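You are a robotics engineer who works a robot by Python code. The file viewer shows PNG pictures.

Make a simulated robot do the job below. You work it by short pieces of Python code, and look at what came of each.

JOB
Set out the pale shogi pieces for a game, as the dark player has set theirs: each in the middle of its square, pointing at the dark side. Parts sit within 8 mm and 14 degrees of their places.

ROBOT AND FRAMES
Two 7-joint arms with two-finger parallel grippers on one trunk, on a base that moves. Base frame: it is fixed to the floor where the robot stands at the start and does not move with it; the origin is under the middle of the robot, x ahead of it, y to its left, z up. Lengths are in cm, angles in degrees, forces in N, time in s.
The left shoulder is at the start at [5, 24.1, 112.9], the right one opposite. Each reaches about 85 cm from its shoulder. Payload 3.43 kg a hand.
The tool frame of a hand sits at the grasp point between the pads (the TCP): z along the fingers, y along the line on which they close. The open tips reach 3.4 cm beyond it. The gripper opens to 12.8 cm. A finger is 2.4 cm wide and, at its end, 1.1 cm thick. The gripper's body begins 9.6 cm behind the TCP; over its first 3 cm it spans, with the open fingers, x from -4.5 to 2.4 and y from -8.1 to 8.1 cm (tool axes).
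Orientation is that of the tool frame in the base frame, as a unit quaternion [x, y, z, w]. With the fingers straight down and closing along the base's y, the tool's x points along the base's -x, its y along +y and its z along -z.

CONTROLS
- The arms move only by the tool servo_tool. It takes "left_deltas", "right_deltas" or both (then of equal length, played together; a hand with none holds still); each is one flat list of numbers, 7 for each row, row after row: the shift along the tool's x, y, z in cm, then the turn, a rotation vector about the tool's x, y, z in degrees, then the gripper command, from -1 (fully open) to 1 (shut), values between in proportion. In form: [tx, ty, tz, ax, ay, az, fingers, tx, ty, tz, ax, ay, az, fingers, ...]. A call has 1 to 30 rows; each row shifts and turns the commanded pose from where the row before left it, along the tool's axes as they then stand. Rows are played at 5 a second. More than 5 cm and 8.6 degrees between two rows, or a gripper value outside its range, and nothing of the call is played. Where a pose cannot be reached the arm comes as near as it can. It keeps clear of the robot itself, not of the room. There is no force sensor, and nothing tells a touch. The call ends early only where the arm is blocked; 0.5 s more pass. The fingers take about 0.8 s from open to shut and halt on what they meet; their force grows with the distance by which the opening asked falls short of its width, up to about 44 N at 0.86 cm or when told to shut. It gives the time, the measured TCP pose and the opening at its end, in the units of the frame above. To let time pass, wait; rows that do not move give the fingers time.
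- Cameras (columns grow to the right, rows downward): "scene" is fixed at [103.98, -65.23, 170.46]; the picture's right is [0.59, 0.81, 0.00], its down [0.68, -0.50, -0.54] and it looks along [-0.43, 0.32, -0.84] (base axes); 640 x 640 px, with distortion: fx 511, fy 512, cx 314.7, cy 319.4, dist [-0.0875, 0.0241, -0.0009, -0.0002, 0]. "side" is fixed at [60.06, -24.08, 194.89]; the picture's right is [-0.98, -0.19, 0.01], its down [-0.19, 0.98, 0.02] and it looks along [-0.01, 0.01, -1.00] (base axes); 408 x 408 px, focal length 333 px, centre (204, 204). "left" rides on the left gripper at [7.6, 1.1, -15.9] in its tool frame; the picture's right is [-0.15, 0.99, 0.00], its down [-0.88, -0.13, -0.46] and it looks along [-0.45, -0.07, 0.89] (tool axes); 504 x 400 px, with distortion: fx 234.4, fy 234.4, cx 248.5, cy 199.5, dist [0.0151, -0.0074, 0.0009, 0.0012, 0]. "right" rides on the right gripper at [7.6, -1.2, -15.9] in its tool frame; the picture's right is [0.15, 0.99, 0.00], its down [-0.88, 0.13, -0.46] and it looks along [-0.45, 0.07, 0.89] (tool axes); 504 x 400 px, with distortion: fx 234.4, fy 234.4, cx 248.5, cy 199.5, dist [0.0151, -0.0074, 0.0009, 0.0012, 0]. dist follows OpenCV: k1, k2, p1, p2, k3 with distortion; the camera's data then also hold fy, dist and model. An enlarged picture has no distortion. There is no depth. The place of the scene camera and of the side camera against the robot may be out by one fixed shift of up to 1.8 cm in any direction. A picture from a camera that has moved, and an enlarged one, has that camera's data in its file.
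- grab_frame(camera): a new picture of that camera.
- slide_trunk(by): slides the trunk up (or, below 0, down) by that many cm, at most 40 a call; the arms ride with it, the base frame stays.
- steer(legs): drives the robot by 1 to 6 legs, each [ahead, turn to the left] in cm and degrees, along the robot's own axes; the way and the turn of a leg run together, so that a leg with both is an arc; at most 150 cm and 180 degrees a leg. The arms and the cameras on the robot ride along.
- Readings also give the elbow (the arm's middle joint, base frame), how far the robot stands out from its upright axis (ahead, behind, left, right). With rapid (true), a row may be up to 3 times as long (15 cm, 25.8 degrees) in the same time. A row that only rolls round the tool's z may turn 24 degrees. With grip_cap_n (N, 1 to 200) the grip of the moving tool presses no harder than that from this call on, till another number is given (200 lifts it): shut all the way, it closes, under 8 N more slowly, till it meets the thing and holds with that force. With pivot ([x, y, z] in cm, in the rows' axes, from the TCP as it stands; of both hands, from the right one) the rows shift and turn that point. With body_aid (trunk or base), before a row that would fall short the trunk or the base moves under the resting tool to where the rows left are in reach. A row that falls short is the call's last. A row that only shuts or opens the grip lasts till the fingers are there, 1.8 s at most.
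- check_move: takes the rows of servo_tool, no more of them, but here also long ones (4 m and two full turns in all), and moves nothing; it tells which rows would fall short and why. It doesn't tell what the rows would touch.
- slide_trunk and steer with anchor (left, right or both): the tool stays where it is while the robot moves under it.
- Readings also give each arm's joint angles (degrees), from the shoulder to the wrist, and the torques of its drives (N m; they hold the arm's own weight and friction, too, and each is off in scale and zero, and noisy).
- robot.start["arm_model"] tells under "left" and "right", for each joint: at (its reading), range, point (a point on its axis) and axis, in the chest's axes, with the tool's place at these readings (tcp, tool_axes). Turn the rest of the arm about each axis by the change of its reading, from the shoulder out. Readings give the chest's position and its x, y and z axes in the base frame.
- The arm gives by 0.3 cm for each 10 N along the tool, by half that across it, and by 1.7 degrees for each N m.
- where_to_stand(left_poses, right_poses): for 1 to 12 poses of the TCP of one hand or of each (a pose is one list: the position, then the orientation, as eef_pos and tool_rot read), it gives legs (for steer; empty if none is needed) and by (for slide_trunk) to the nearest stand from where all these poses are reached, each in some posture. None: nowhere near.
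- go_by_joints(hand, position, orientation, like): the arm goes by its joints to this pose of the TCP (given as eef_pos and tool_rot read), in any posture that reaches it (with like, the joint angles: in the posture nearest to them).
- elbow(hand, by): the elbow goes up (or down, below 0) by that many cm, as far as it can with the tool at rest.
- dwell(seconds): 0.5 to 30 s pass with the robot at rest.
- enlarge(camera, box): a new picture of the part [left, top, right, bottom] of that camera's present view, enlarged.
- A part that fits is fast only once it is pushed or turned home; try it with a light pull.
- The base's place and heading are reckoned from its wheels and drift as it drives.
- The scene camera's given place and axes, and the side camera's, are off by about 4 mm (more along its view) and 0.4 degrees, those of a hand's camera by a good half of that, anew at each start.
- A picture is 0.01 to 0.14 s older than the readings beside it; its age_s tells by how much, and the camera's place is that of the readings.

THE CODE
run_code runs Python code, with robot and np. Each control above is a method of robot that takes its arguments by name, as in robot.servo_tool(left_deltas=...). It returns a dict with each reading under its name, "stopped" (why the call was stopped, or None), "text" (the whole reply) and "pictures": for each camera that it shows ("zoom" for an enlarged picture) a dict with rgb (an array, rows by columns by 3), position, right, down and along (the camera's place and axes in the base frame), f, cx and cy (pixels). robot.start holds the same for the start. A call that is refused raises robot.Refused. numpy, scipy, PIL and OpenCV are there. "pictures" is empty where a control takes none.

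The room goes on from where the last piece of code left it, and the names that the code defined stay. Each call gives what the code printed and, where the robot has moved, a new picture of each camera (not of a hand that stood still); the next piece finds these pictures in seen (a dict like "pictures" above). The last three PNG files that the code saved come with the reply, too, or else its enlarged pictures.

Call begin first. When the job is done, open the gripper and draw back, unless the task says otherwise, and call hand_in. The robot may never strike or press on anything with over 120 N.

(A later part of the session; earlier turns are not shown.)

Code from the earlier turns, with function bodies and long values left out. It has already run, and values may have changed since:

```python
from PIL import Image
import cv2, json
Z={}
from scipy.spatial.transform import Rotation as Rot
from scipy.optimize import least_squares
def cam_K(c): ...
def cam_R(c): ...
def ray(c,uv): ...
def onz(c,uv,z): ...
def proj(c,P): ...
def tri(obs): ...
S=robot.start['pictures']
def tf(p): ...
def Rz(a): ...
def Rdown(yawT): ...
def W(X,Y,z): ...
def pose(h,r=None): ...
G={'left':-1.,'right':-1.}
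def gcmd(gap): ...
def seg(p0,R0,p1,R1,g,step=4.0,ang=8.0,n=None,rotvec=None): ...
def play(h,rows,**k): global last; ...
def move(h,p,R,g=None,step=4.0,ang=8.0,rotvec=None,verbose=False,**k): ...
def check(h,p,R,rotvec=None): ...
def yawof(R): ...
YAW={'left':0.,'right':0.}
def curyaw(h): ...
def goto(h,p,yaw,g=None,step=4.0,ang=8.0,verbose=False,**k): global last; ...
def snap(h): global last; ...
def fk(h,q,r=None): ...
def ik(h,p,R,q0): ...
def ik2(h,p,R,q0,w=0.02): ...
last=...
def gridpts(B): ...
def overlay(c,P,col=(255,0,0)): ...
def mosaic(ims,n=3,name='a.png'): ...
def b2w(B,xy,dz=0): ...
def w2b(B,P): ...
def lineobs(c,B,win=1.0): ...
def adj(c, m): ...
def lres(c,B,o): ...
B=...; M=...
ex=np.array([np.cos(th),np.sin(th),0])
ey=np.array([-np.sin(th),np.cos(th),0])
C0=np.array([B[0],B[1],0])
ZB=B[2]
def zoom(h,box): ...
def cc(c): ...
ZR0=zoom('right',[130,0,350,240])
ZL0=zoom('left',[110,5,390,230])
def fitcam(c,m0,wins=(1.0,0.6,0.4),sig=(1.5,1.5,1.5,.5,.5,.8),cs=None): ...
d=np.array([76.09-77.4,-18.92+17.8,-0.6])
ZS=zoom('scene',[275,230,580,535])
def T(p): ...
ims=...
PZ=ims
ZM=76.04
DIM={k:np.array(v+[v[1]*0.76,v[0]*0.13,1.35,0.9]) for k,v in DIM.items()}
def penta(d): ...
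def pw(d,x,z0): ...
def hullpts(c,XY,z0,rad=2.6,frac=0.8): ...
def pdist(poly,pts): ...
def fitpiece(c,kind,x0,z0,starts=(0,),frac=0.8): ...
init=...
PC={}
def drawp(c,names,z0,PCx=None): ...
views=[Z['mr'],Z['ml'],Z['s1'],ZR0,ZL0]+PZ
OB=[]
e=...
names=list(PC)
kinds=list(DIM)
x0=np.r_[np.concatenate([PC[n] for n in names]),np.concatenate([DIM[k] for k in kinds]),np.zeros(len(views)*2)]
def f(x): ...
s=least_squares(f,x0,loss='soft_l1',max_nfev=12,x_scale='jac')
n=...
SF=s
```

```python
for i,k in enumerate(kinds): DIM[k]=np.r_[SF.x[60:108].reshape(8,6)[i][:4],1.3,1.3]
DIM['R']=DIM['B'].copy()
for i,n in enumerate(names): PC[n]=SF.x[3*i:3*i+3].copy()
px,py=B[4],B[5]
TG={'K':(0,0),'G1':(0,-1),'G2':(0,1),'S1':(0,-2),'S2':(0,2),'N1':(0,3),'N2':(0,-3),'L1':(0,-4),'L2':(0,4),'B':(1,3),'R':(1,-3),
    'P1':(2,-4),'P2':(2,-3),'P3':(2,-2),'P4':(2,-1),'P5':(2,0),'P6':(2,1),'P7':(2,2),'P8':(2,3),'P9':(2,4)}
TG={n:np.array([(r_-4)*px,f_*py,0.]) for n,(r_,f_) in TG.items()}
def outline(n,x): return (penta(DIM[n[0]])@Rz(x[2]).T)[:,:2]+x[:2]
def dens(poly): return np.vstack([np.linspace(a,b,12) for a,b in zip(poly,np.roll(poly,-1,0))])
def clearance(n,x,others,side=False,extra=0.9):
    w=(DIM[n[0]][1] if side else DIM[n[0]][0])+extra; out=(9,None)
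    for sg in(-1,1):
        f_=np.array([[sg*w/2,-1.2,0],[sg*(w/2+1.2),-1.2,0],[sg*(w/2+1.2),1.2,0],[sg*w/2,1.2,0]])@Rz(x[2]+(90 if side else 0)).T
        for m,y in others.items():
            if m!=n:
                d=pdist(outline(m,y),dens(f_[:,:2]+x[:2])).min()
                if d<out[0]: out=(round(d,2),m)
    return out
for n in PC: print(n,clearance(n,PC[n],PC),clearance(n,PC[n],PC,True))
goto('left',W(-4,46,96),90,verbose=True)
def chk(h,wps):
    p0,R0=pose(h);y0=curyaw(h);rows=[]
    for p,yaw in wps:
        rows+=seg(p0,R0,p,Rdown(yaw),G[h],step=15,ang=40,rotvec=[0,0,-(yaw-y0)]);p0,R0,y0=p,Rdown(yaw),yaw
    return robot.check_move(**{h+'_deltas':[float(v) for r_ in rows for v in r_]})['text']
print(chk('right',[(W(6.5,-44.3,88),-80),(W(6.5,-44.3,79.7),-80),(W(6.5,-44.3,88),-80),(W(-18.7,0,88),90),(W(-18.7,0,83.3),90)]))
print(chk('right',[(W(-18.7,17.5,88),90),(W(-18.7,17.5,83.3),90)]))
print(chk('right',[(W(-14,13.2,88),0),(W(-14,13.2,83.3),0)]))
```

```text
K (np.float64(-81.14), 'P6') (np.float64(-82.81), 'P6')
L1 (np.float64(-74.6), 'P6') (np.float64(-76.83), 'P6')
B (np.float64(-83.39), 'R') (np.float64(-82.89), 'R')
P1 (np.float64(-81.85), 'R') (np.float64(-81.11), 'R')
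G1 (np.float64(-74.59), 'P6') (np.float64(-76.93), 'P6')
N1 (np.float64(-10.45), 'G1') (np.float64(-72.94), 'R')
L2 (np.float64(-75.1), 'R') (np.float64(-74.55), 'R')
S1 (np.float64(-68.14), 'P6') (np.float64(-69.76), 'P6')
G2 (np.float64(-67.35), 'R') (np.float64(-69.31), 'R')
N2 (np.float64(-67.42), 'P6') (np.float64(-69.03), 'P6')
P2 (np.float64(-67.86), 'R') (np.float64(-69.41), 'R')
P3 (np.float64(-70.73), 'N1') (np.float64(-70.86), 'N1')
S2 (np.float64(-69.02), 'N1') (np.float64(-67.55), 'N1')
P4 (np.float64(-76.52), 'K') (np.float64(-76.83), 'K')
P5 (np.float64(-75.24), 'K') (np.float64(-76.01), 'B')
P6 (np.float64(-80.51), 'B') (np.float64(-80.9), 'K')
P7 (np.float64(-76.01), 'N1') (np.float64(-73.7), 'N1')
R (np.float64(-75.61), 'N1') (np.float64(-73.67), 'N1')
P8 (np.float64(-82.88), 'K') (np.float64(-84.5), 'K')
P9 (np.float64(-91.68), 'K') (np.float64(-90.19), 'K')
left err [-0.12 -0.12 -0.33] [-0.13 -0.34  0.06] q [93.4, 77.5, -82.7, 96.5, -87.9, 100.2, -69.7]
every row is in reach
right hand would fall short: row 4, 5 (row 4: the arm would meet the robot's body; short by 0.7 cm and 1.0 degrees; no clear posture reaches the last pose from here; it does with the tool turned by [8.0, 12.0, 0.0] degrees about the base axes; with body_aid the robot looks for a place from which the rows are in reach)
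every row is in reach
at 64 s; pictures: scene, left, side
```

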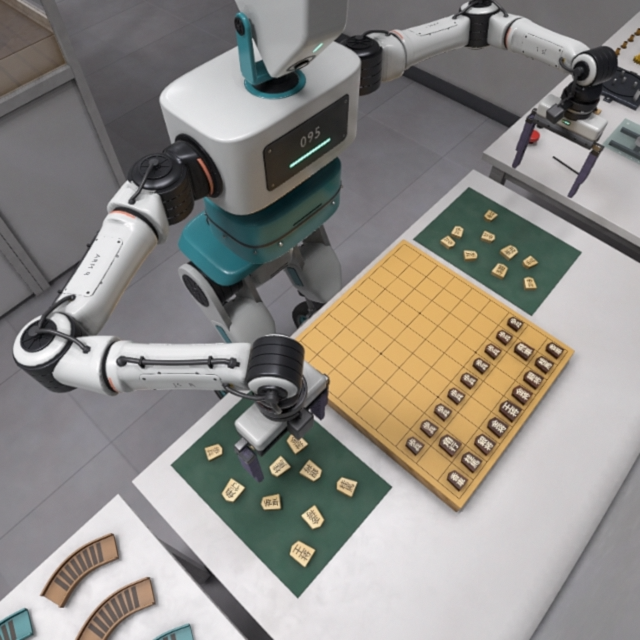

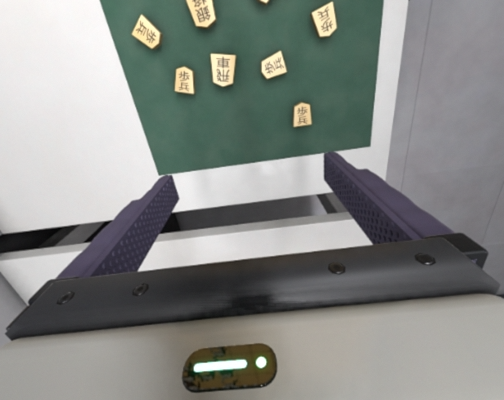

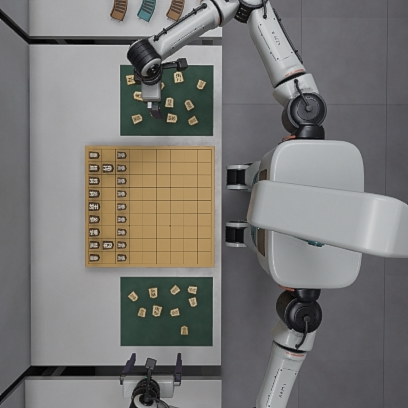

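```python
def clearance(n,x,others,side=False,extra=0.9):
    w=(DIM[n[0]][1] if side else DIM[n[0]][0])+extra; out=(9,None)
    for sg in(-1,1):
        f_=np.array([[sg*w/2,-1.2,0],[sg*(w/2+1.2),-1.2,0],[sg*(w/2+1.2),1.2,0],[sg*w/2,1.2,0]])@Rz(x[2]+(90 if side else 0)).T
        for m,y in others.items():
            if m!=n:
                o=outline(m,y).astype(np.float32)
                d=min(-cv2.pointPolygonTest(o,(float(a),float(b)),True) for a,b in dens(f_[:,:2]+x[:2]))
                if d<out[0]: out=(round(float(d),2),m)
    return out
for n in PC: print(n,clearance(n,PC[n],PC),clearance(n,PC[n],PC,True))
for Y in (4.4,8.8,13.2):
    print(Y,chk('right',[(W(-14,Y,88),90),(W(-18.7,Y,88),90),(W(-18.7,Y,83.3),90)]))
print(chk('right',[(W(-12,17.5,88),90),(W(-12,17.5,83.3),90)]))
print(chk('left',[(W(-14,-13.2,88),90),(W(-14,-13.2,83.3),0)]))
```

```text
K (3.51, 'G1') (1.09, 'G1')
L1 (2.17, 'B') (1.67, 'N1')
B (4.12, 'L1') (2.32, 'L1')
P1 (3.26, 'L2') (3.14, 'B')
G1 (2.03, 'K') (1.21, 'K')
N1 (0.65, 'G2') (1.08, 'S1')
L2 (1.1, 'P2') (2.37, 'N1')
S1 (0.57, 'N1') (2.51, 'N1')
G2 (0.84, 'S1') (0.68, 'N1')
N2 (1.64, 'S1') (3.34, 'G1')
P2 (2.3, 'G2') (1.09, 'L2')
P3 (1.45, 'P7') (2.69, 'S2')
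S2 (1.05, 'R') (2.51, 'P3')
P4 (1.7, 'P5') (2.22, 'P5')
P5 (1.0, 'P4') (-0.23, 'P6')
P6 (-0.2, 'P5') (1.41, 'P5')
P7 (1.97, 'P3') (0.64, 'R')
R (1.29, 'S2') (0.67, 'P7')
P8 (1.46, 'R') (2.63, 'P9')
P9 (2.29, 'P8') (3.92, 'P8')
4.4 every row is in reach
8.8 every row is in reach
13.2 every row is in reach
right hand would fall short: row 5 (row 5: the arm would meet the robot's body; short by 2.9 cm and 0.0 degrees; no clear posture reaches the last pose from here; it does with the tool turned by [8.0, 12.0, 0.0] degrees about the base axes; with body_aid the robot looks for a place from which the rows are in reach)
every row is in reach
at 64 s; pictures: scene, side
```

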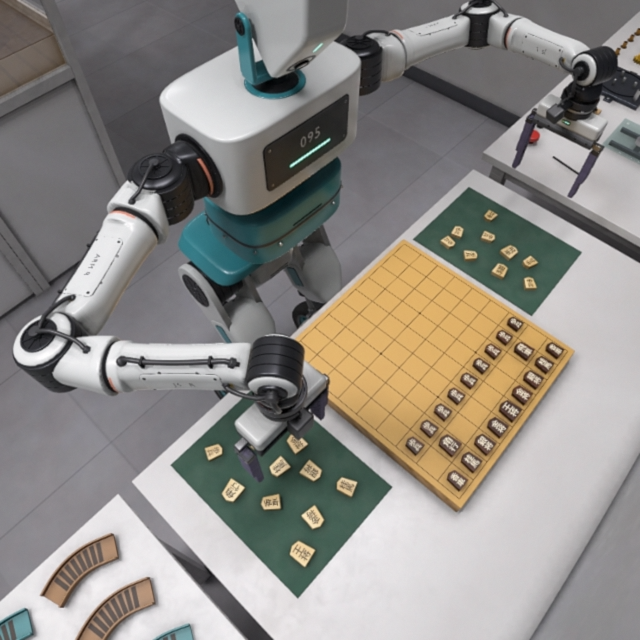

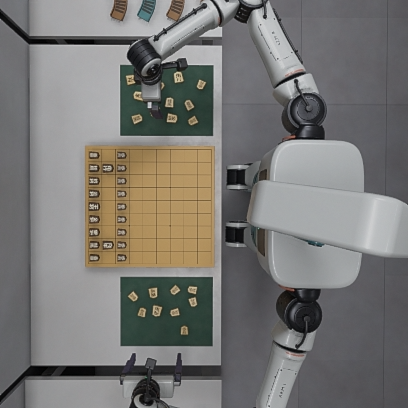

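```python
TIP=3.4; GH=0.3; ZT=88.0
CMD={}
def go(h,pT,yaw,g=None,step=4.0,ang=8.0,gain=0.4,verbose=False,hold=0,**k):
    # move with a filtered estimate of the commanded pose
    global last
    if h not in CMD: CMD[h]=pose(h)
    p0,R0=CMD[h]; y0=yawof(R0); y0+=360*np.round((YAW[h]-y0)/360); p=W(*pT); g=G[h] if g is None else g
    n=int(max(1,np.ceil(np.linalg.norm(p-p0)/step),np.ceil(abs(yaw-y0)/ang)))
    rows=[];Rp=R0
    for i in range(1,n+1):
        Rn=Rdown(y0+(yaw-y0)*i/n)
        rows.append(list(Rp.T@((p-p0)/n))+list(Rot.from_matrix(Rp.T@Rn).as_rotvec(degrees=True))+[g]); Rp=Rn
    rows+=[[0]*6+[g]]*hold
    CMD.pop(h)
    play(h,rows,**k); YAW[h]=yaw
    p1,R1=pose(h); e=p1-p; ea=Rot.from_matrix(R1@Rp.T).as_rotvec(degrees=True)
    if verbose or np.linalg.norm(e)>0.45 or np.linalg.norm(ea)>1.5: print(h,'err',e,ea,'q',last[h+'_joint angles'])
    if np.linalg.norm(e)>1.0 or np.linalg.norm(ea)>4 or 'out of reach' in last['text']: raise RuntimeError(last['text'])
    CMD[h]=(p+gain*e,Rot.from_rotvec(gain*ea,degrees=True).as_matrix()@Rp)
    return last
def look(h,pT,half=42):
    # enlarged hand picture centred on a table point
    p,R=pose(h); c0=dict(robot.start['pictures'][h]); p0,R0=pose(h,robot.start)
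    c0['position']=p+R@R0.T@(c0['position']-p0)
    for k in('right','down','along'): c0[k]=R@R0.T@c0[k]
    u,v=proj(c0,[W(*pT)])[0]; hv=half*0.8
    u=np.clip(u,half,504-half);v=np.clip(v,hv,400-hv)
    return cc(zoom(h,[u-half,v-hv,u+half,v+hv]))
def wrap(a): return (a+180)%360-180
def gyaw(h,hd,side=False):
    y=hd+(0 if side else 90); lo=-125 if h=='right' else -25
    return (y-lo)%360+lo
def hover(h,n,z0=ZM,side=False,yaw=None):
    x=PC[n]; y=gyaw(h,x[2],side) if yaw is None else yaw; w=DIM[n[0]][1 if side else 0]+0.9
    go(h,[x[0],x[1],ZT],y,g=gcmd(w)); go(h,[x[0],x[1],z0+TIP+2.5],y,step=3,verbose=True)
    c=look(h,[x[0],x[1],z0+1.3]); return c
h='right';n='P1'
c=hover(h,n); print(last['right_finger_gap'])
r_=fitpiece(c,n[0],PC[n],ZM,frac=0.68);print(r_,PC[n],tf(pose(h)[0]))
Image.fromarray(drawp(c,[n],ZM)).save('a.png')
```

```text
right err [-0.01 -0.11  0.07] [-0.24 -0.09  0.12] q [66.4, 95.5, -82.8, 124.0, 82.4, -75.2, -127.0]
3.88
(array([-17.33, -42.22,  73.73,   2.04]), np.float64(0.31069878738382734)) [-17.47 -42.46  65.49] [[-17.5  -42.57  82.01]]
at 70 s; pictures: scene, right, side, a.png
```

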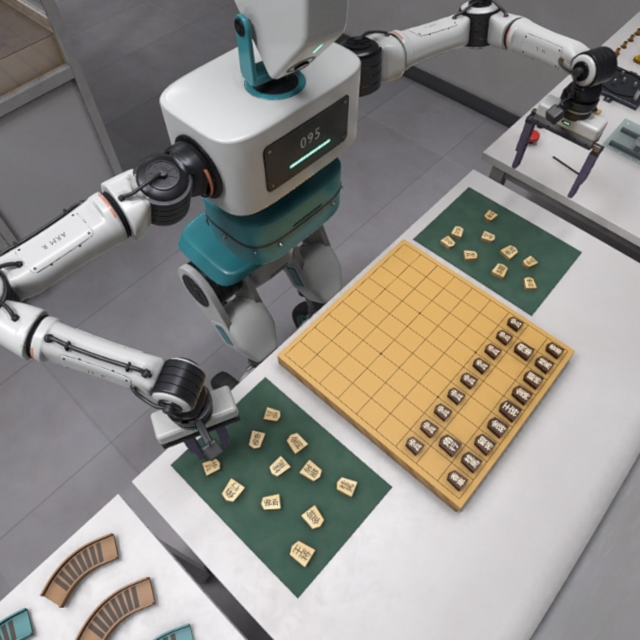

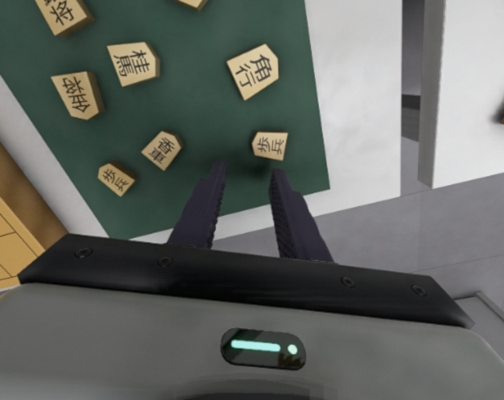

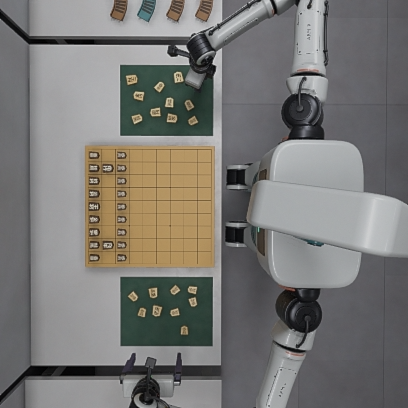

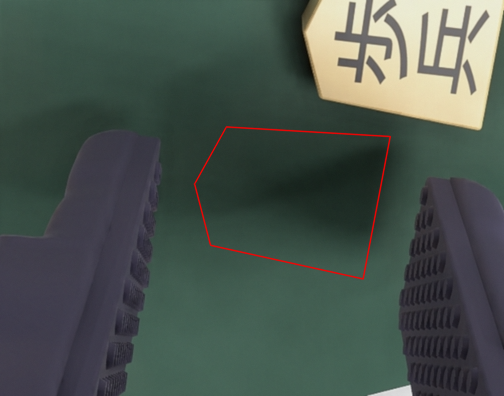

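```python
print(last['text'])
c1=cc(snap('right')); RN=[n for n in PC if PC[n][1]<0]
z1=cc(zoom('scene',[165,370,400,605])); z2=cc(zoom('side',[116,52,216,148]))
Image.fromarray(drawp(c1,RN,ZM)).save('a.png');Image.fromarray(drawp(z1,RN,ZM)).save('b.png');Image.fromarray(drawp(z2,RN,ZM)).save('c.png')
```

```text
clock: 69.7
left_eef_pos: [63.22, 25.33, 95.6]
left_tool_rot: [0.772, -0.635, 0.002, -0.002]
left_finger_gap: 12.81
left_joint angles: [95.6, 77.5, -84.9, 96.6, -87.6, 100.0, -69.5]
left_joint torques: [9.6, -1.33, 6.07, -1.27, 0.04, -0.01, 0.0]
left_elbow: [33.5, 28.03, 113.91]
right_eef_pos: [67.08, -64.05, 82.01]
right_tool_rot: [0.993, -0.116, 0.001, 0.002]
right_finger_gap: 3.88
right_joint angles: [66.4, 95.5, -82.8, 124.0, 82.4, -75.2, -127.0]
right_joint torques: [5.12, 4.87, 5.62, 0.71, -0.03, 0.01, 0.04]
right_elbow: [43.42, -80.69, 113.58]
right joints allow a turn about the tool's z of: [300.0, -40.0]
trunk travel left (down, up): [-30.1, 10.0]
robot x, y, heading: [30.01, -27.33, 10.0]
stands out: [50.4, 28.0, 59.6, 61.2]
chest position: [29.63, -27.2, 112.89]
chest axes: [[0.9849, 0.1732, 0.0001], [-0.1732, 0.9849, -0.0001], [-0.0001, 0.0001, 1.0]]
at 70 s; pictures: a.png, b.png, c.png
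```

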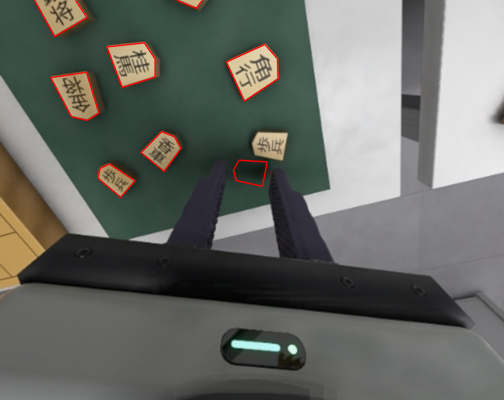

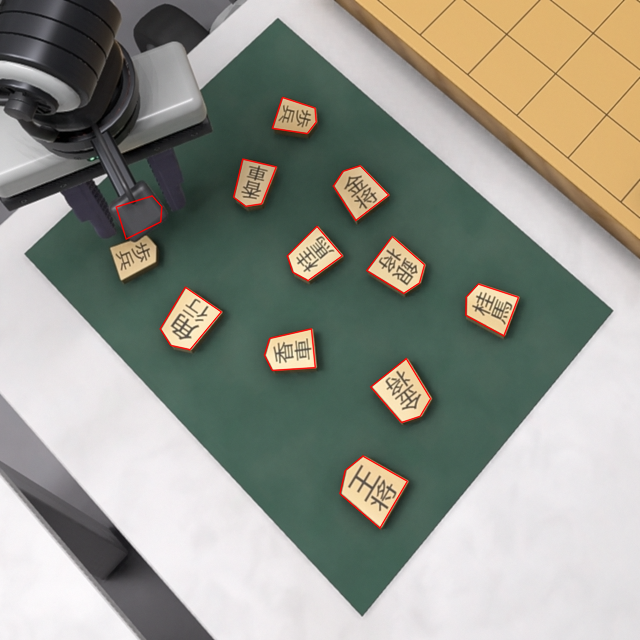

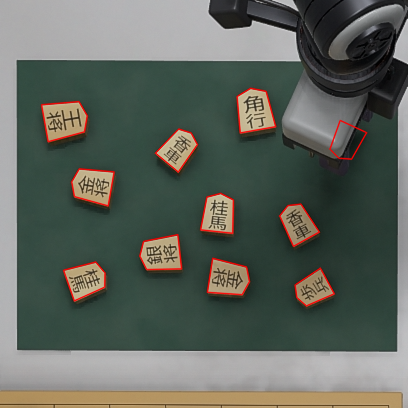

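```python
p=T(onz(c1,(270,145),ZM+1.3)); r_=fitpiece(c1,'P',[p[0],p[1],65],ZM,frac=0.68); print(r_, r_[0][:3]-PC['P1'])
PC['P1']=r_[0][:3]
q=T(pose(h)[0]); go(h,[q[0],q[1],84],YAW[h],step=1.5,verbose=True)
x=PC['P1']; y=gyaw(h,x[2]); go(h,[x[0],x[1],84],y,step=1.5,verbose=True)
c=look(h,[x[0],x[1],ZM+1.3]); r_=fitpiece(c,'P',x,ZM,frac=0.68); print(r_,x)
Image.fromarray(drawp(c,[n],ZM)).save('a.png'); print(n)
```

```text
(array([-15.5 , -44.83,  67.1 ,  -0.01]), np.float64(0.010591211649331337)) [ 1.97 -2.37  1.61]
right err [-0.18  0.    0.1 ] [-0.14 -0.21  0.12] q [67.9, 96.7, -80.2, 125.0, 84.8, -78.4, -127.6]
right err [-0.05 -0.05 -0.03] [ 0.25  0.2  -0.09] q [68.0, 94.3, -79.2, 117.8, 86.6, -79.5, -134.0]
(array([-15.4 , -44.63,  72.21,   2.07]), np.float64(0.5772201369663065)) [-15.5  -44.83  67.1 ]
P1
at 72 s; pictures: scene, right, side, a.png
```

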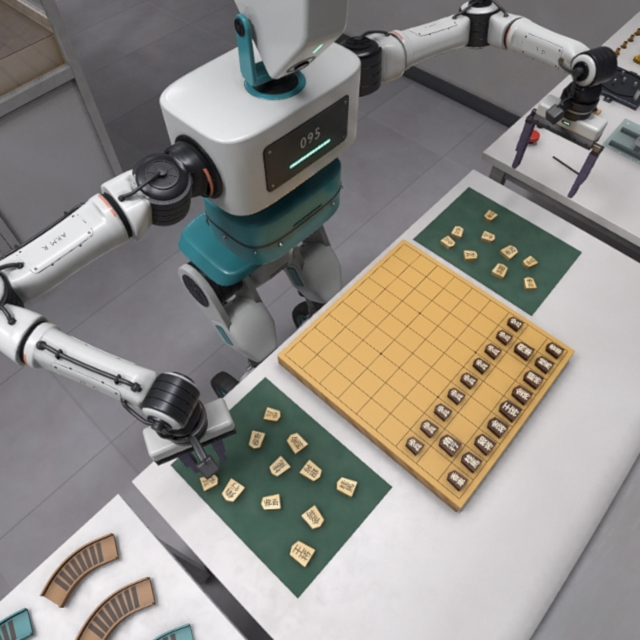

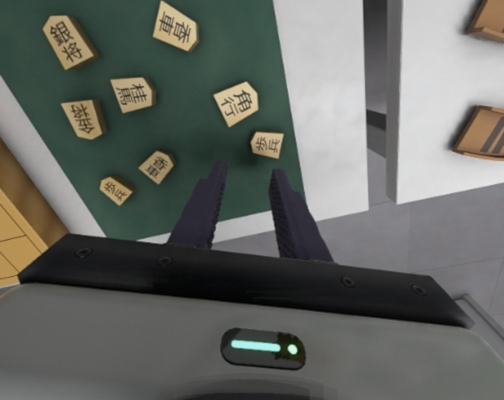

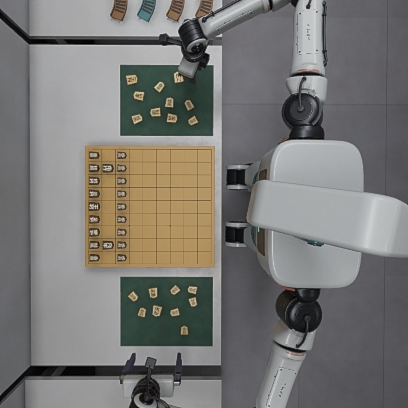

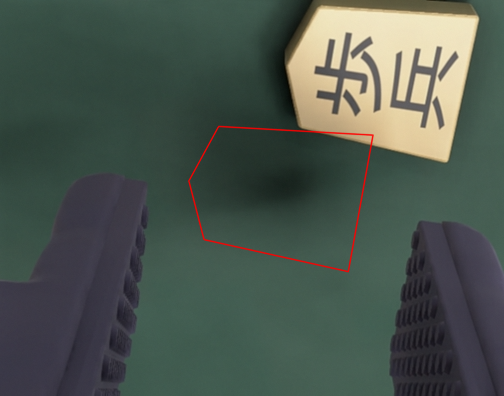

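```python
def find(c,n,z0=ZM,rad=5,excl=True):
    # search round the last place, keep the best pentagon fit
    best=None
    offs=[(0,0)]+[(r*np.cos(a),r*np.sin(a)) for r in (1.8,3.4,5) if r<=rad for a in np.arange(0,6.28,1.6/r)]
    for dx,dy in offs:
        x=PC[n]+[dx,dy,0]
        if any(np.hypot(*(x[:2]-PC[m][:2]))<2.2 for m in PC if m!=n): continue
        uv=proj(c,[W(x[0],x[1],z0+1.3)])[0]; u,v=int(uv[0]),int(uv[1])
        if not(5<u<c['rgb'].shape[1]-5 and 5<v<c['rgb'].shape[0]-5): continue
        pa=c['rgb'][v-4:v+5,u-4:u+5].reshape(-1,3).astype(float)
        if np.percentile(pa[:,0]-pa[:,2],80)<25: continue
        r_=fitpiece(c,n[0],x,z0,frac=0.68)
        if r_ is not None and abs(r_[0][3])<0.15:
            if r_[1]>0.04: r_=fitpiece(c,n[0],r_[0],z0,frac=0.68,starts=range(0,360,45))
            if r_ is not None and (best is None or r_[1]<best[1]): best=r_
            if best is not None and best[1]<0.04: break
    return best
for i in range(3):
    c1=cc(snap('right')); r_=find(c1,'P1'); print(last['clock'],r_, r_[0][:3]-PC['P1']); PC['P1']=r_[0][:3]
    last=robot.dwell(seconds=2)
z1=cc(zoom('scene',[165,430,275,540])); Image.fromarray(drawp(z1,RN,ZM)).save('b.png')
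print(clearance('P1',PC['P1'],PC))
```

```text
71.6 (array([-13.95, -46.93,  66.73,   0.01]), np.float64(0.014820543433265713)) [ 1.55 -2.09 -0.37]
73.6 (array([-13.96, -46.94,  66.41,  -0.02]), np.float64(0.014349321767338996)) [-0.   -0.01 -0.32]
75.6 (array([-13.96, -46.94,  66.53,  -0.02]), np.float64(0.014037497628969928)) [-0.   -0.    0.12]
(0.36, 'B')
at 78 s; pictures: scene, side, b.png
```

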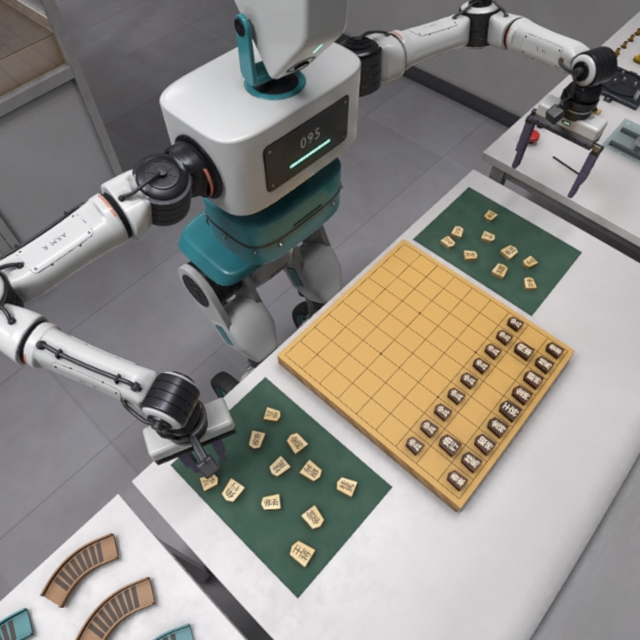

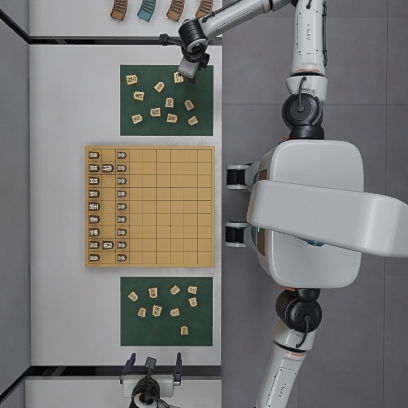

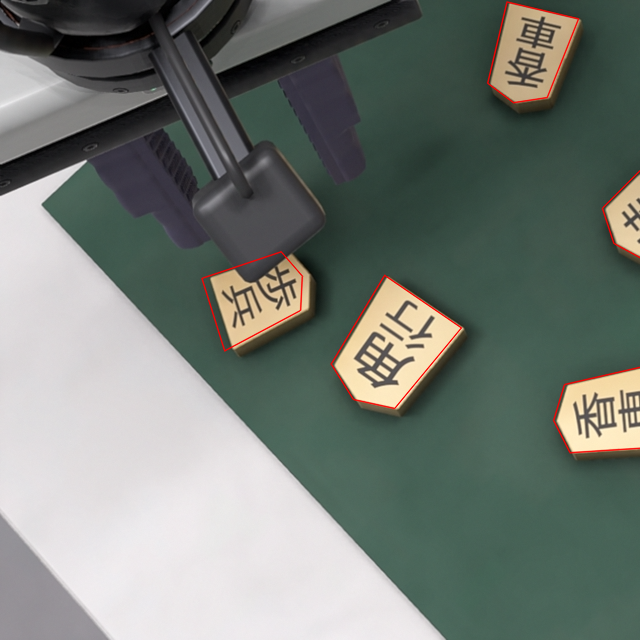

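```python
print(find(c1,'B'),PC['B'],clearance('P1',PC['P1'],PC,True))
x=PC['P1']; y=gyaw(h,x[2]); go(h,[x[0],x[1],84],y,step=1.0,verbose=True)
c1=cc(snap(h)); r_=find(c1,'P1'); print(r_,x); PC['P1']=r_[0][:3]; print(find(c1,'B'))
c=look(h,[*PC['P1'][:2],ZM+1.3]); print(fitpiece(c,'P',PC['P1'],ZM,frac=0.68))
Image.fromarray(drawp(c,RN,ZM)).save('a.png')
```

```text
(array([ -9.71, -45.42, -79.71,  -0.01]), np.float64(0.007693501901827628)) [ -9.61 -45.27 -79.9 ] (0.29, 'B')
right err [0.01 0.   0.09] [ 0.1  -0.13  0.34] q [68.0, 92.5, -78.5, 112.3, 86.8, -79.8, -137.8]
(array([-13.99, -46.81,  67.02,   0.03]), np.float64(0.015709530264681137)) [-13.96 -46.94  66.53]
(array([ -9.69, -45.29, -79.84,  -0.02]), np.float64(0.023240140305037075))
(array([-14.  , -46.82,  67.23,   0.01]), np.float64(0.01398429969748608))
at 79 s; pictures: scene, right, side, a.png
```

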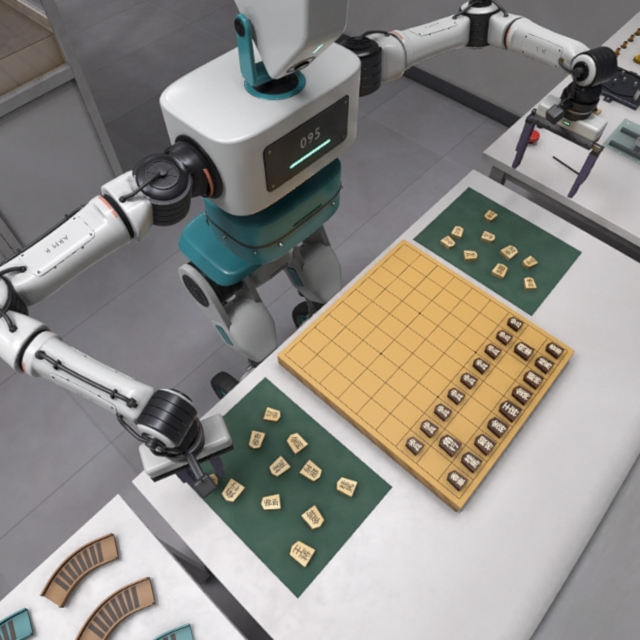

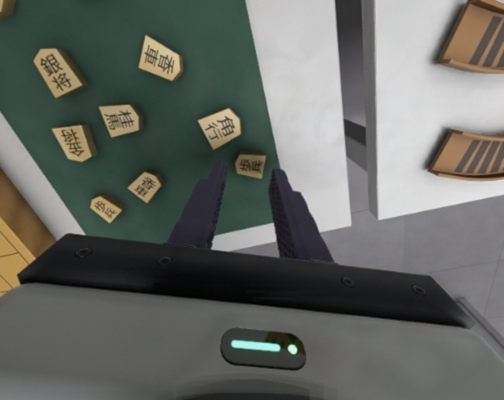

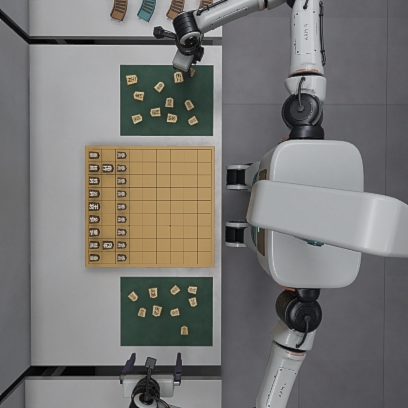

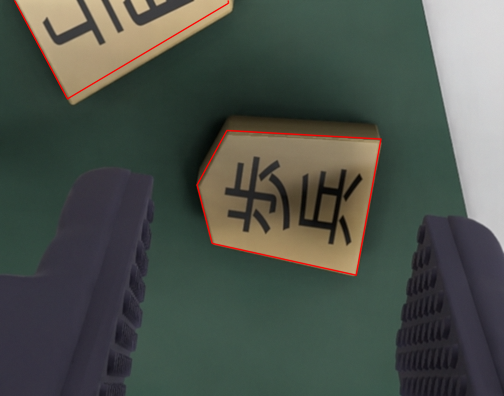

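```python
PC['P1']=np.array([-13.98,-46.8,67.1])
x=PC['P1']; y=gyaw(h,x[2]); off=0.3*np.array([np.cos(np.radians(y)),np.sin(np.radians(y))])
gp=x[:2]+off
go(h,[*gp,ZM+TIP+2.0],y,step=1.0,verbose=True)
c=look(h,[*x[:2],ZM+1.3]); r_=fitpiece(c,'P',x,ZM,frac=0.68); print(r_)
ims=[drawp(c,RN,ZM)]
if r_[1]<0.05 and np.hypot(*(r_[0][:2]-x[:2]))<0.3:
    go(h,[*gp,ZM+TIP+GH+0.1],y,step=0.6,verbose=True)
    c=look(h,[*x[:2],ZM+1.3]); print(fitpiece(c,'P',x,ZM,frac=0.68)); ims.append(drawp(c,RN,ZM))
mosaic(ims,2); print(last['right_joint torques'])
z1=cc(zoom('scene',[165,430,275,540])); Image.fromarray(z1['rgb']).save('b.png')
```

```text
right err [-0.04 -0.15 -0.03] [-0.01 -0.11 -0.34] q [65.2, 91.9, -80.6, 112.1, 84.7, -75.4, -136.9]
(array([-13.94, -46.92,  67.63,   0.02]), np.float64(0.035692148842326944))
right err [ 0.03 -0.02  0.03] [ 0.1  -0.13  0.13] q [63.7, 90.9, -81.7, 111.0, 83.6, -72.9, -137.3]
(array([-13.89, -46.85,  69.51,   0.03]), np.float64(0.052574498475702024))
[5.5, 5.54, 6.06, 0.59, 0.02, 0.09, 0.0]
at 81 s; pictures: scene, right, side, a.png, b.png
```

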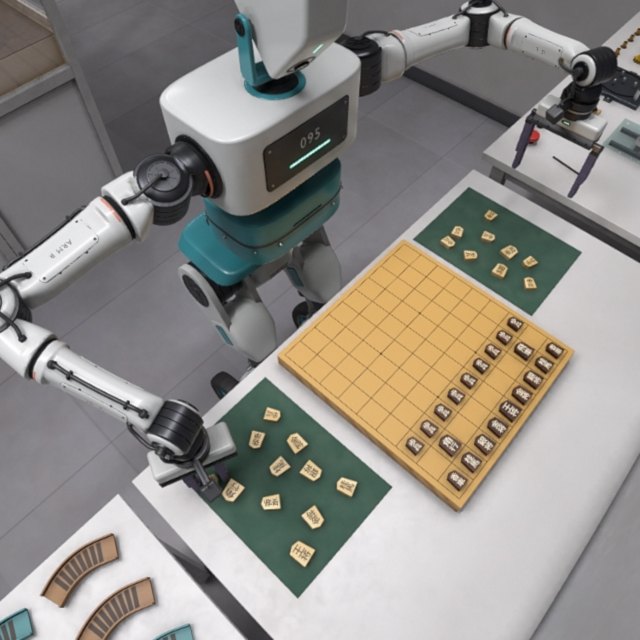

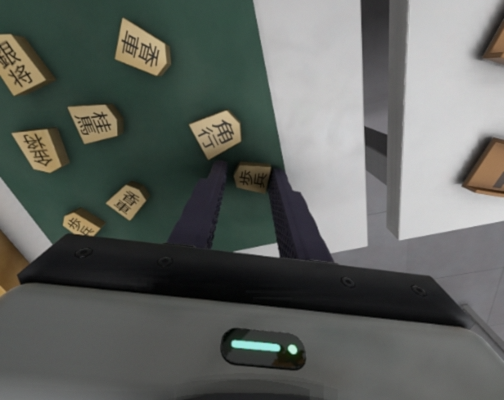

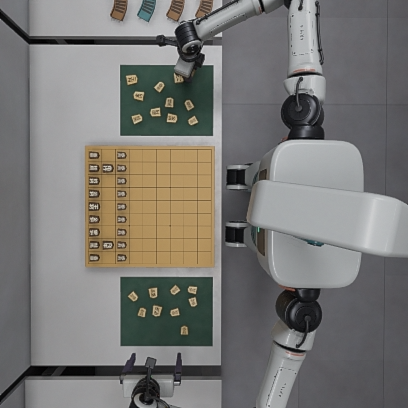

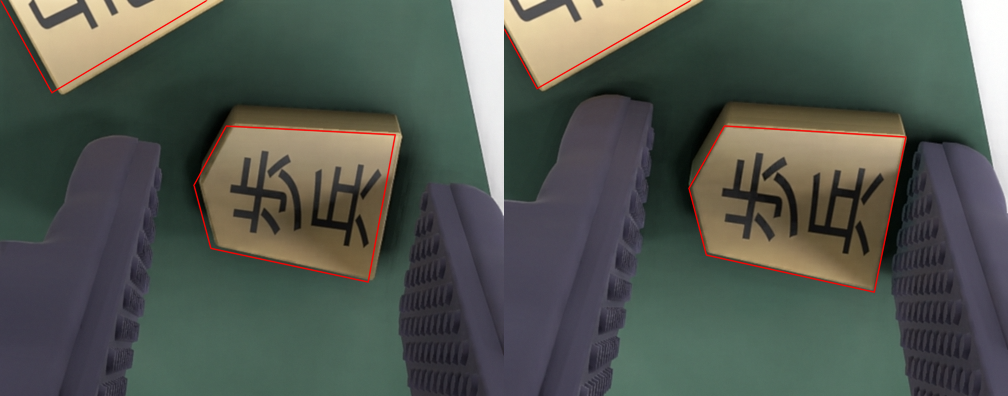

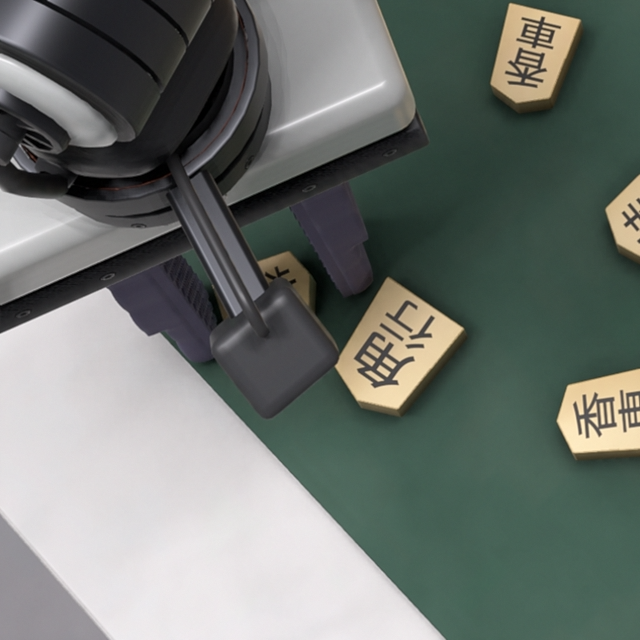

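```python
HELD={}
def grip(h,g,n=3,**k): return play(h,[[0]*6+[g]]*n,**k)
def inhand(h,n,zrel,hd_rel):
    # zrel: piece bottom below the TCP; returns offset in the yaw frame, and heading relative to yaw
    p,R=pose(h); q=T(p); y=yawof(R)
    # express the camera in an ideal upright tool frame
    c=look(h,[q[0],q[1],q[2]-zrel+1.3]); Rc=Rdown(0)@R.T; p0=W(0,0,90)
    d=dict(c); d['position']=p0+Rc@(c['position']-p)
    for k in('right','down','along'): d[k]=Rc@c[k]
    best=None
    for fr in (0.68,0.58):
        r_=fitpiece(d,n[0],[0,0,hd_rel],90-zrel,frac=fr)
        if r_ is not None and (best is None or r_[1]<best[1]): best=r_
    return best,drawp(d,[n],90-zrel,{n:best[0]})
grip(h,1,grip_cap_n=12); print(last['right_finger_gap'])
zrel=CMD[h][0][2]-ZM
go(h,[*gp,ZM+zrel+1.5],y,step=0.8); go(h,[*gp,ZT],y,step=3)
r_,im=inhand(h,'P1',zrel,-90); print(r_,zrel,last['right_finger_gap']); Image.fromarray(im).save('a.png')
```

```text
2.91
(array([  0.14,  -0.04, -76.35,   1.75]), np.float64(0.2000488320976362)) 3.8119999999999976 2.91
at 84 s; pictures: scene, right, side, a.png
```

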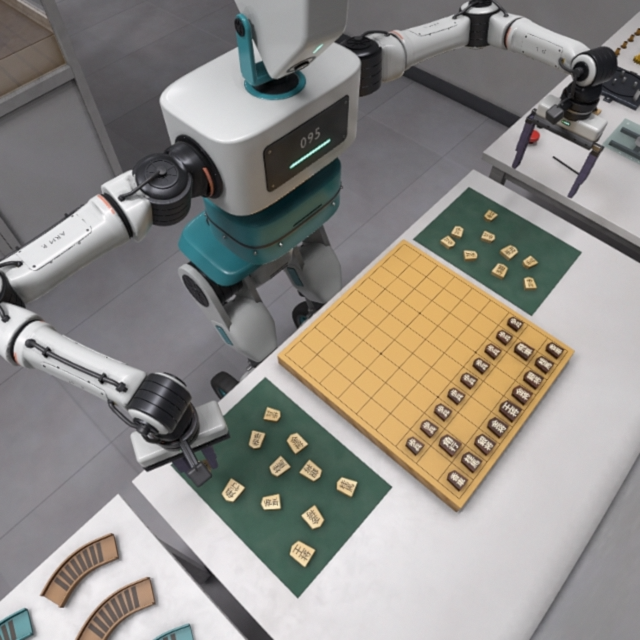

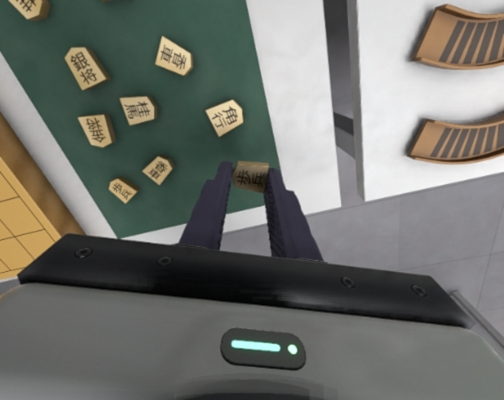

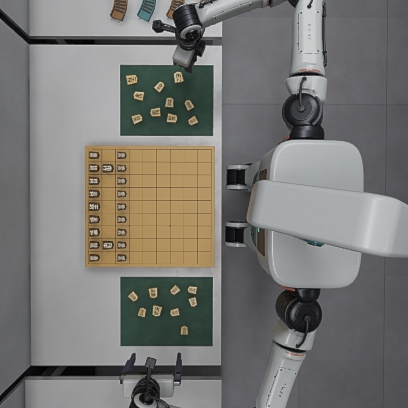

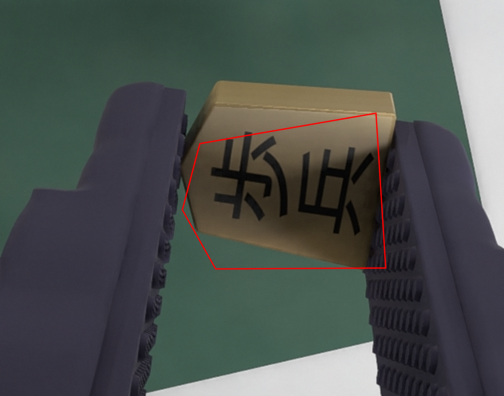

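```python
from scipy.optimize import minimize
TPL={}
def rect(c,x,z,half=2.2,res=0.04):
    t=np.arange(-half,half+res/2,res); U,V=np.meshgrid(t,t,indexing='ij')
    q=np.c_[U.ravel(),V.ravel(),np.zeros(U.size)]@Rz(x[2]).T+[x[0],x[1],z]
    P=C0+np.outer(q[:,0],ex)+np.outer(q[:,1],ey)+np.outer(q[:,2],[0,0,1])
    uv=proj(c,P).astype(np.float32).reshape(len(t),len(t),2)
    return cv2.remap(c['rgb'],uv[...,0],uv[...,1],cv2.INTER_LINEAR,borderMode=cv2.BORDER_REPLICATE)
def ink(im):
    g=im[...,0].astype(np.float32); g=cv2.GaussianBlur(g,(0,0),0.8)
    bg=cv2.morphologyEx(g,cv2.MORPH_CLOSE,cv2.getStructuringElement(cv2.MORPH_ELLIPSE,(13,13)))
    return cv2.GaussianBlur(1-g/(bg+1),(0,0),0.8)
def mktpl(n,c,x,z0):
    k=ink(rect(c,x,z0+1.3)); m=np.zeros(k.shape,np.uint8)
    cv2.fillPoly(m,[np.int32((penta(DIM[n[0]])[:,1::-1]+2.2)/0.04)],1); m=cv2.erode(m,np.ones((7,7),np.uint8))
    TPL[n[0]]=(k*m,m.astype(np.float32))
def match(c,n,x,z0,rng=0.8,arng=14):
    k,m=TPL[n[0]]; best=(-1,)
    N=int(rng/0.04)
    def one(a):
        im=ink(rect(c,[x[0],x[1],x[2]+a],z0+1.3,half=2.2+N*0.04))
        s=cv2.matchTemplate(im,k,cv2.TM_CCOEFF_NORMED,mask=m); s=np.nan_to_num(s,nan=-1,posinf=-1,neginf=-1)
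        i,j=np.unravel_index(s.argmax(),s.shape); d=Rz(x[2]+a)@[(i-N)*0.04,(j-N)*0.04,0]
        return (float(s.max()),np.array([x[0]+d[0],x[1]+d[1],x[2]+a]),a)
    best=max((one(a) for a in np.arange(-arng,arng+.1,3.5)),key=lambda t:t[0])
    best=max((one(best[2]+a) for a in np.arange(-2.1,2.2,0.7)),key=lambda t:t[0])
    return best[1],round(best[0],2)
mktpl('P1',c,[-13.95,-46.83,67.2],ZM)
def inhand(h,n,zrel,hd_rel):
    p,R=pose(h); q=T(p)
    c=look(h,[q[0],q[1],q[2]-zrel+1.3]); Rc=Rdown(0)@R.T; p0=W(0,0,90)
    d=dict(c); d['position']=p0+Rc@(c['position']-p)
    for k in('right','down','along'): d[k]=Rc@c[k]
    x,sc=match(d,n,[0,0,hd_rel],90-zrel)
    return x,sc,drawp(d,[n],90-zrel,{n:x})
xh,sc,im=inhand(h,'P1',zrel,-90); print(xh,sc)
def placepose(n,xh,tg,yaw0):
    yaw=yaw0+wrap(tg[2]-xh[2]-yaw0); o=Rz(yaw)@[xh[0],xh[1],0]
    return tg[:2]-o[:2],yaw
pp,yy=placepose('P1',xh,TG['P1'],90); print(pp,yy)
go(h,[*pp,ZT],yy,verbose=True); go(h,[*pp,ZB+zrel+1.8],yy,step=1.5,verbose=True)
cb=cc(snap(h)); m,no,e=fitcam(cb,np.zeros(6),wins=(0.6,0.4),sig=(.2,.2,.2,.3,.3,.3)); print(m,no,e)
uv=proj(adj(cb,m),[W(*TG['P1'][:2],ZB)]); print('target seen at',T(onz(cb,uv,ZB)),TG['P1'])
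Image.fromarray(im).save('a.png')
```

```text
[ -0.2   -0.08 -89.3 ] 0.96
[ -9.45 -17.34] 89.30000000000001
right err [ 0.23  0.01 -0.07] [-0.16 -0.01  0.03] q [76.1, 46.0, -76.2, 119.9, 83.6, -98.0, -17.9]
right err [ 0.06 -0.04 -0.11] [0.07 0.09 0.03] q [72.8, 46.2, -78.2, 119.6, 79.5, -95.1, -18.7]
[ 0.01 -0.01  0.07  0.03  0.01 -0.14] 90 0.007114342885814473
target seen at [ -9.36 -17.52  79.56] [ -9.37 -17.54   0.  ]
at 87 s; pictures: scene, right, side, a.png
```

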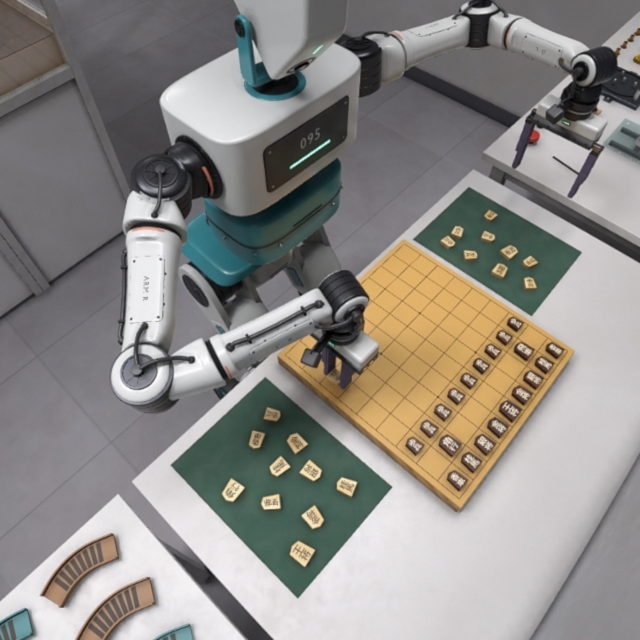

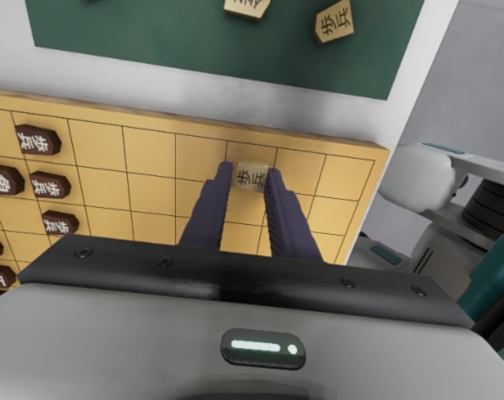

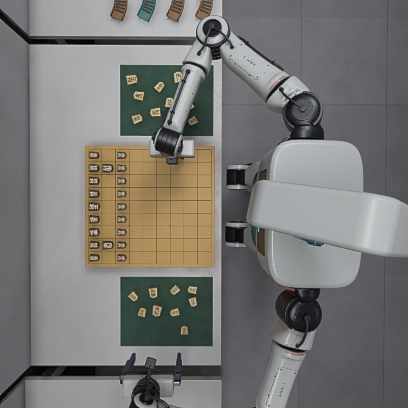

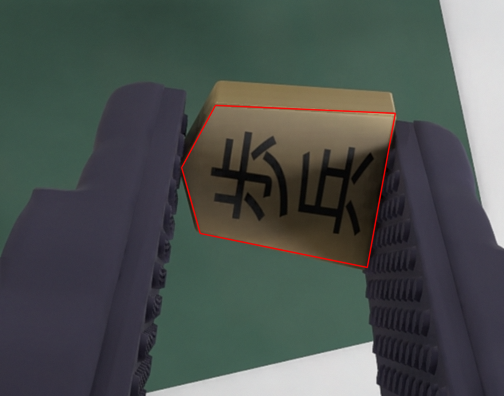

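```python
def gridcam(h):
    cb=cc(snap(h)); m,no,e=fitcam(cb,np.zeros(6),wins=(0.6,0.4),sig=(.2,.2,.2,.3,.3,.3)); return cb,m,no
def release(h,n,pp,yy,zrel,w):
    go(h,[*pp,ZB+zrel+0.05],yy,step=0.5)
    grip(h,gcmd(w),3)
    go(h,[*pp,ZB+zrel+2],yy,step=1.0); go(h,[*pp,ZT],yy,step=2.5)
def verify(h,n,tg):
    cb,m,no=gridcam(h); c=adj(look(h,[*tg[:2],ZB+1.3]),m)
    x,sc=match(c,n,tg,ZB); return x,sc,drawp(c,[n],ZB,{n:tg})
release(h,'P1',pp,yy,zrel,DIM['P'][0]+0.9)
x,sc,im=verify(h,'P1',TG['P1']); print(x-TG['P1'],sc); Image.fromarray(im).save('a.png')
ON={'P1':x}; PC.pop('P1')
```

```text
[-0.12  0.04  0.7 ] 0.97
at 91 s; pictures: scene, right, side, a.png
```

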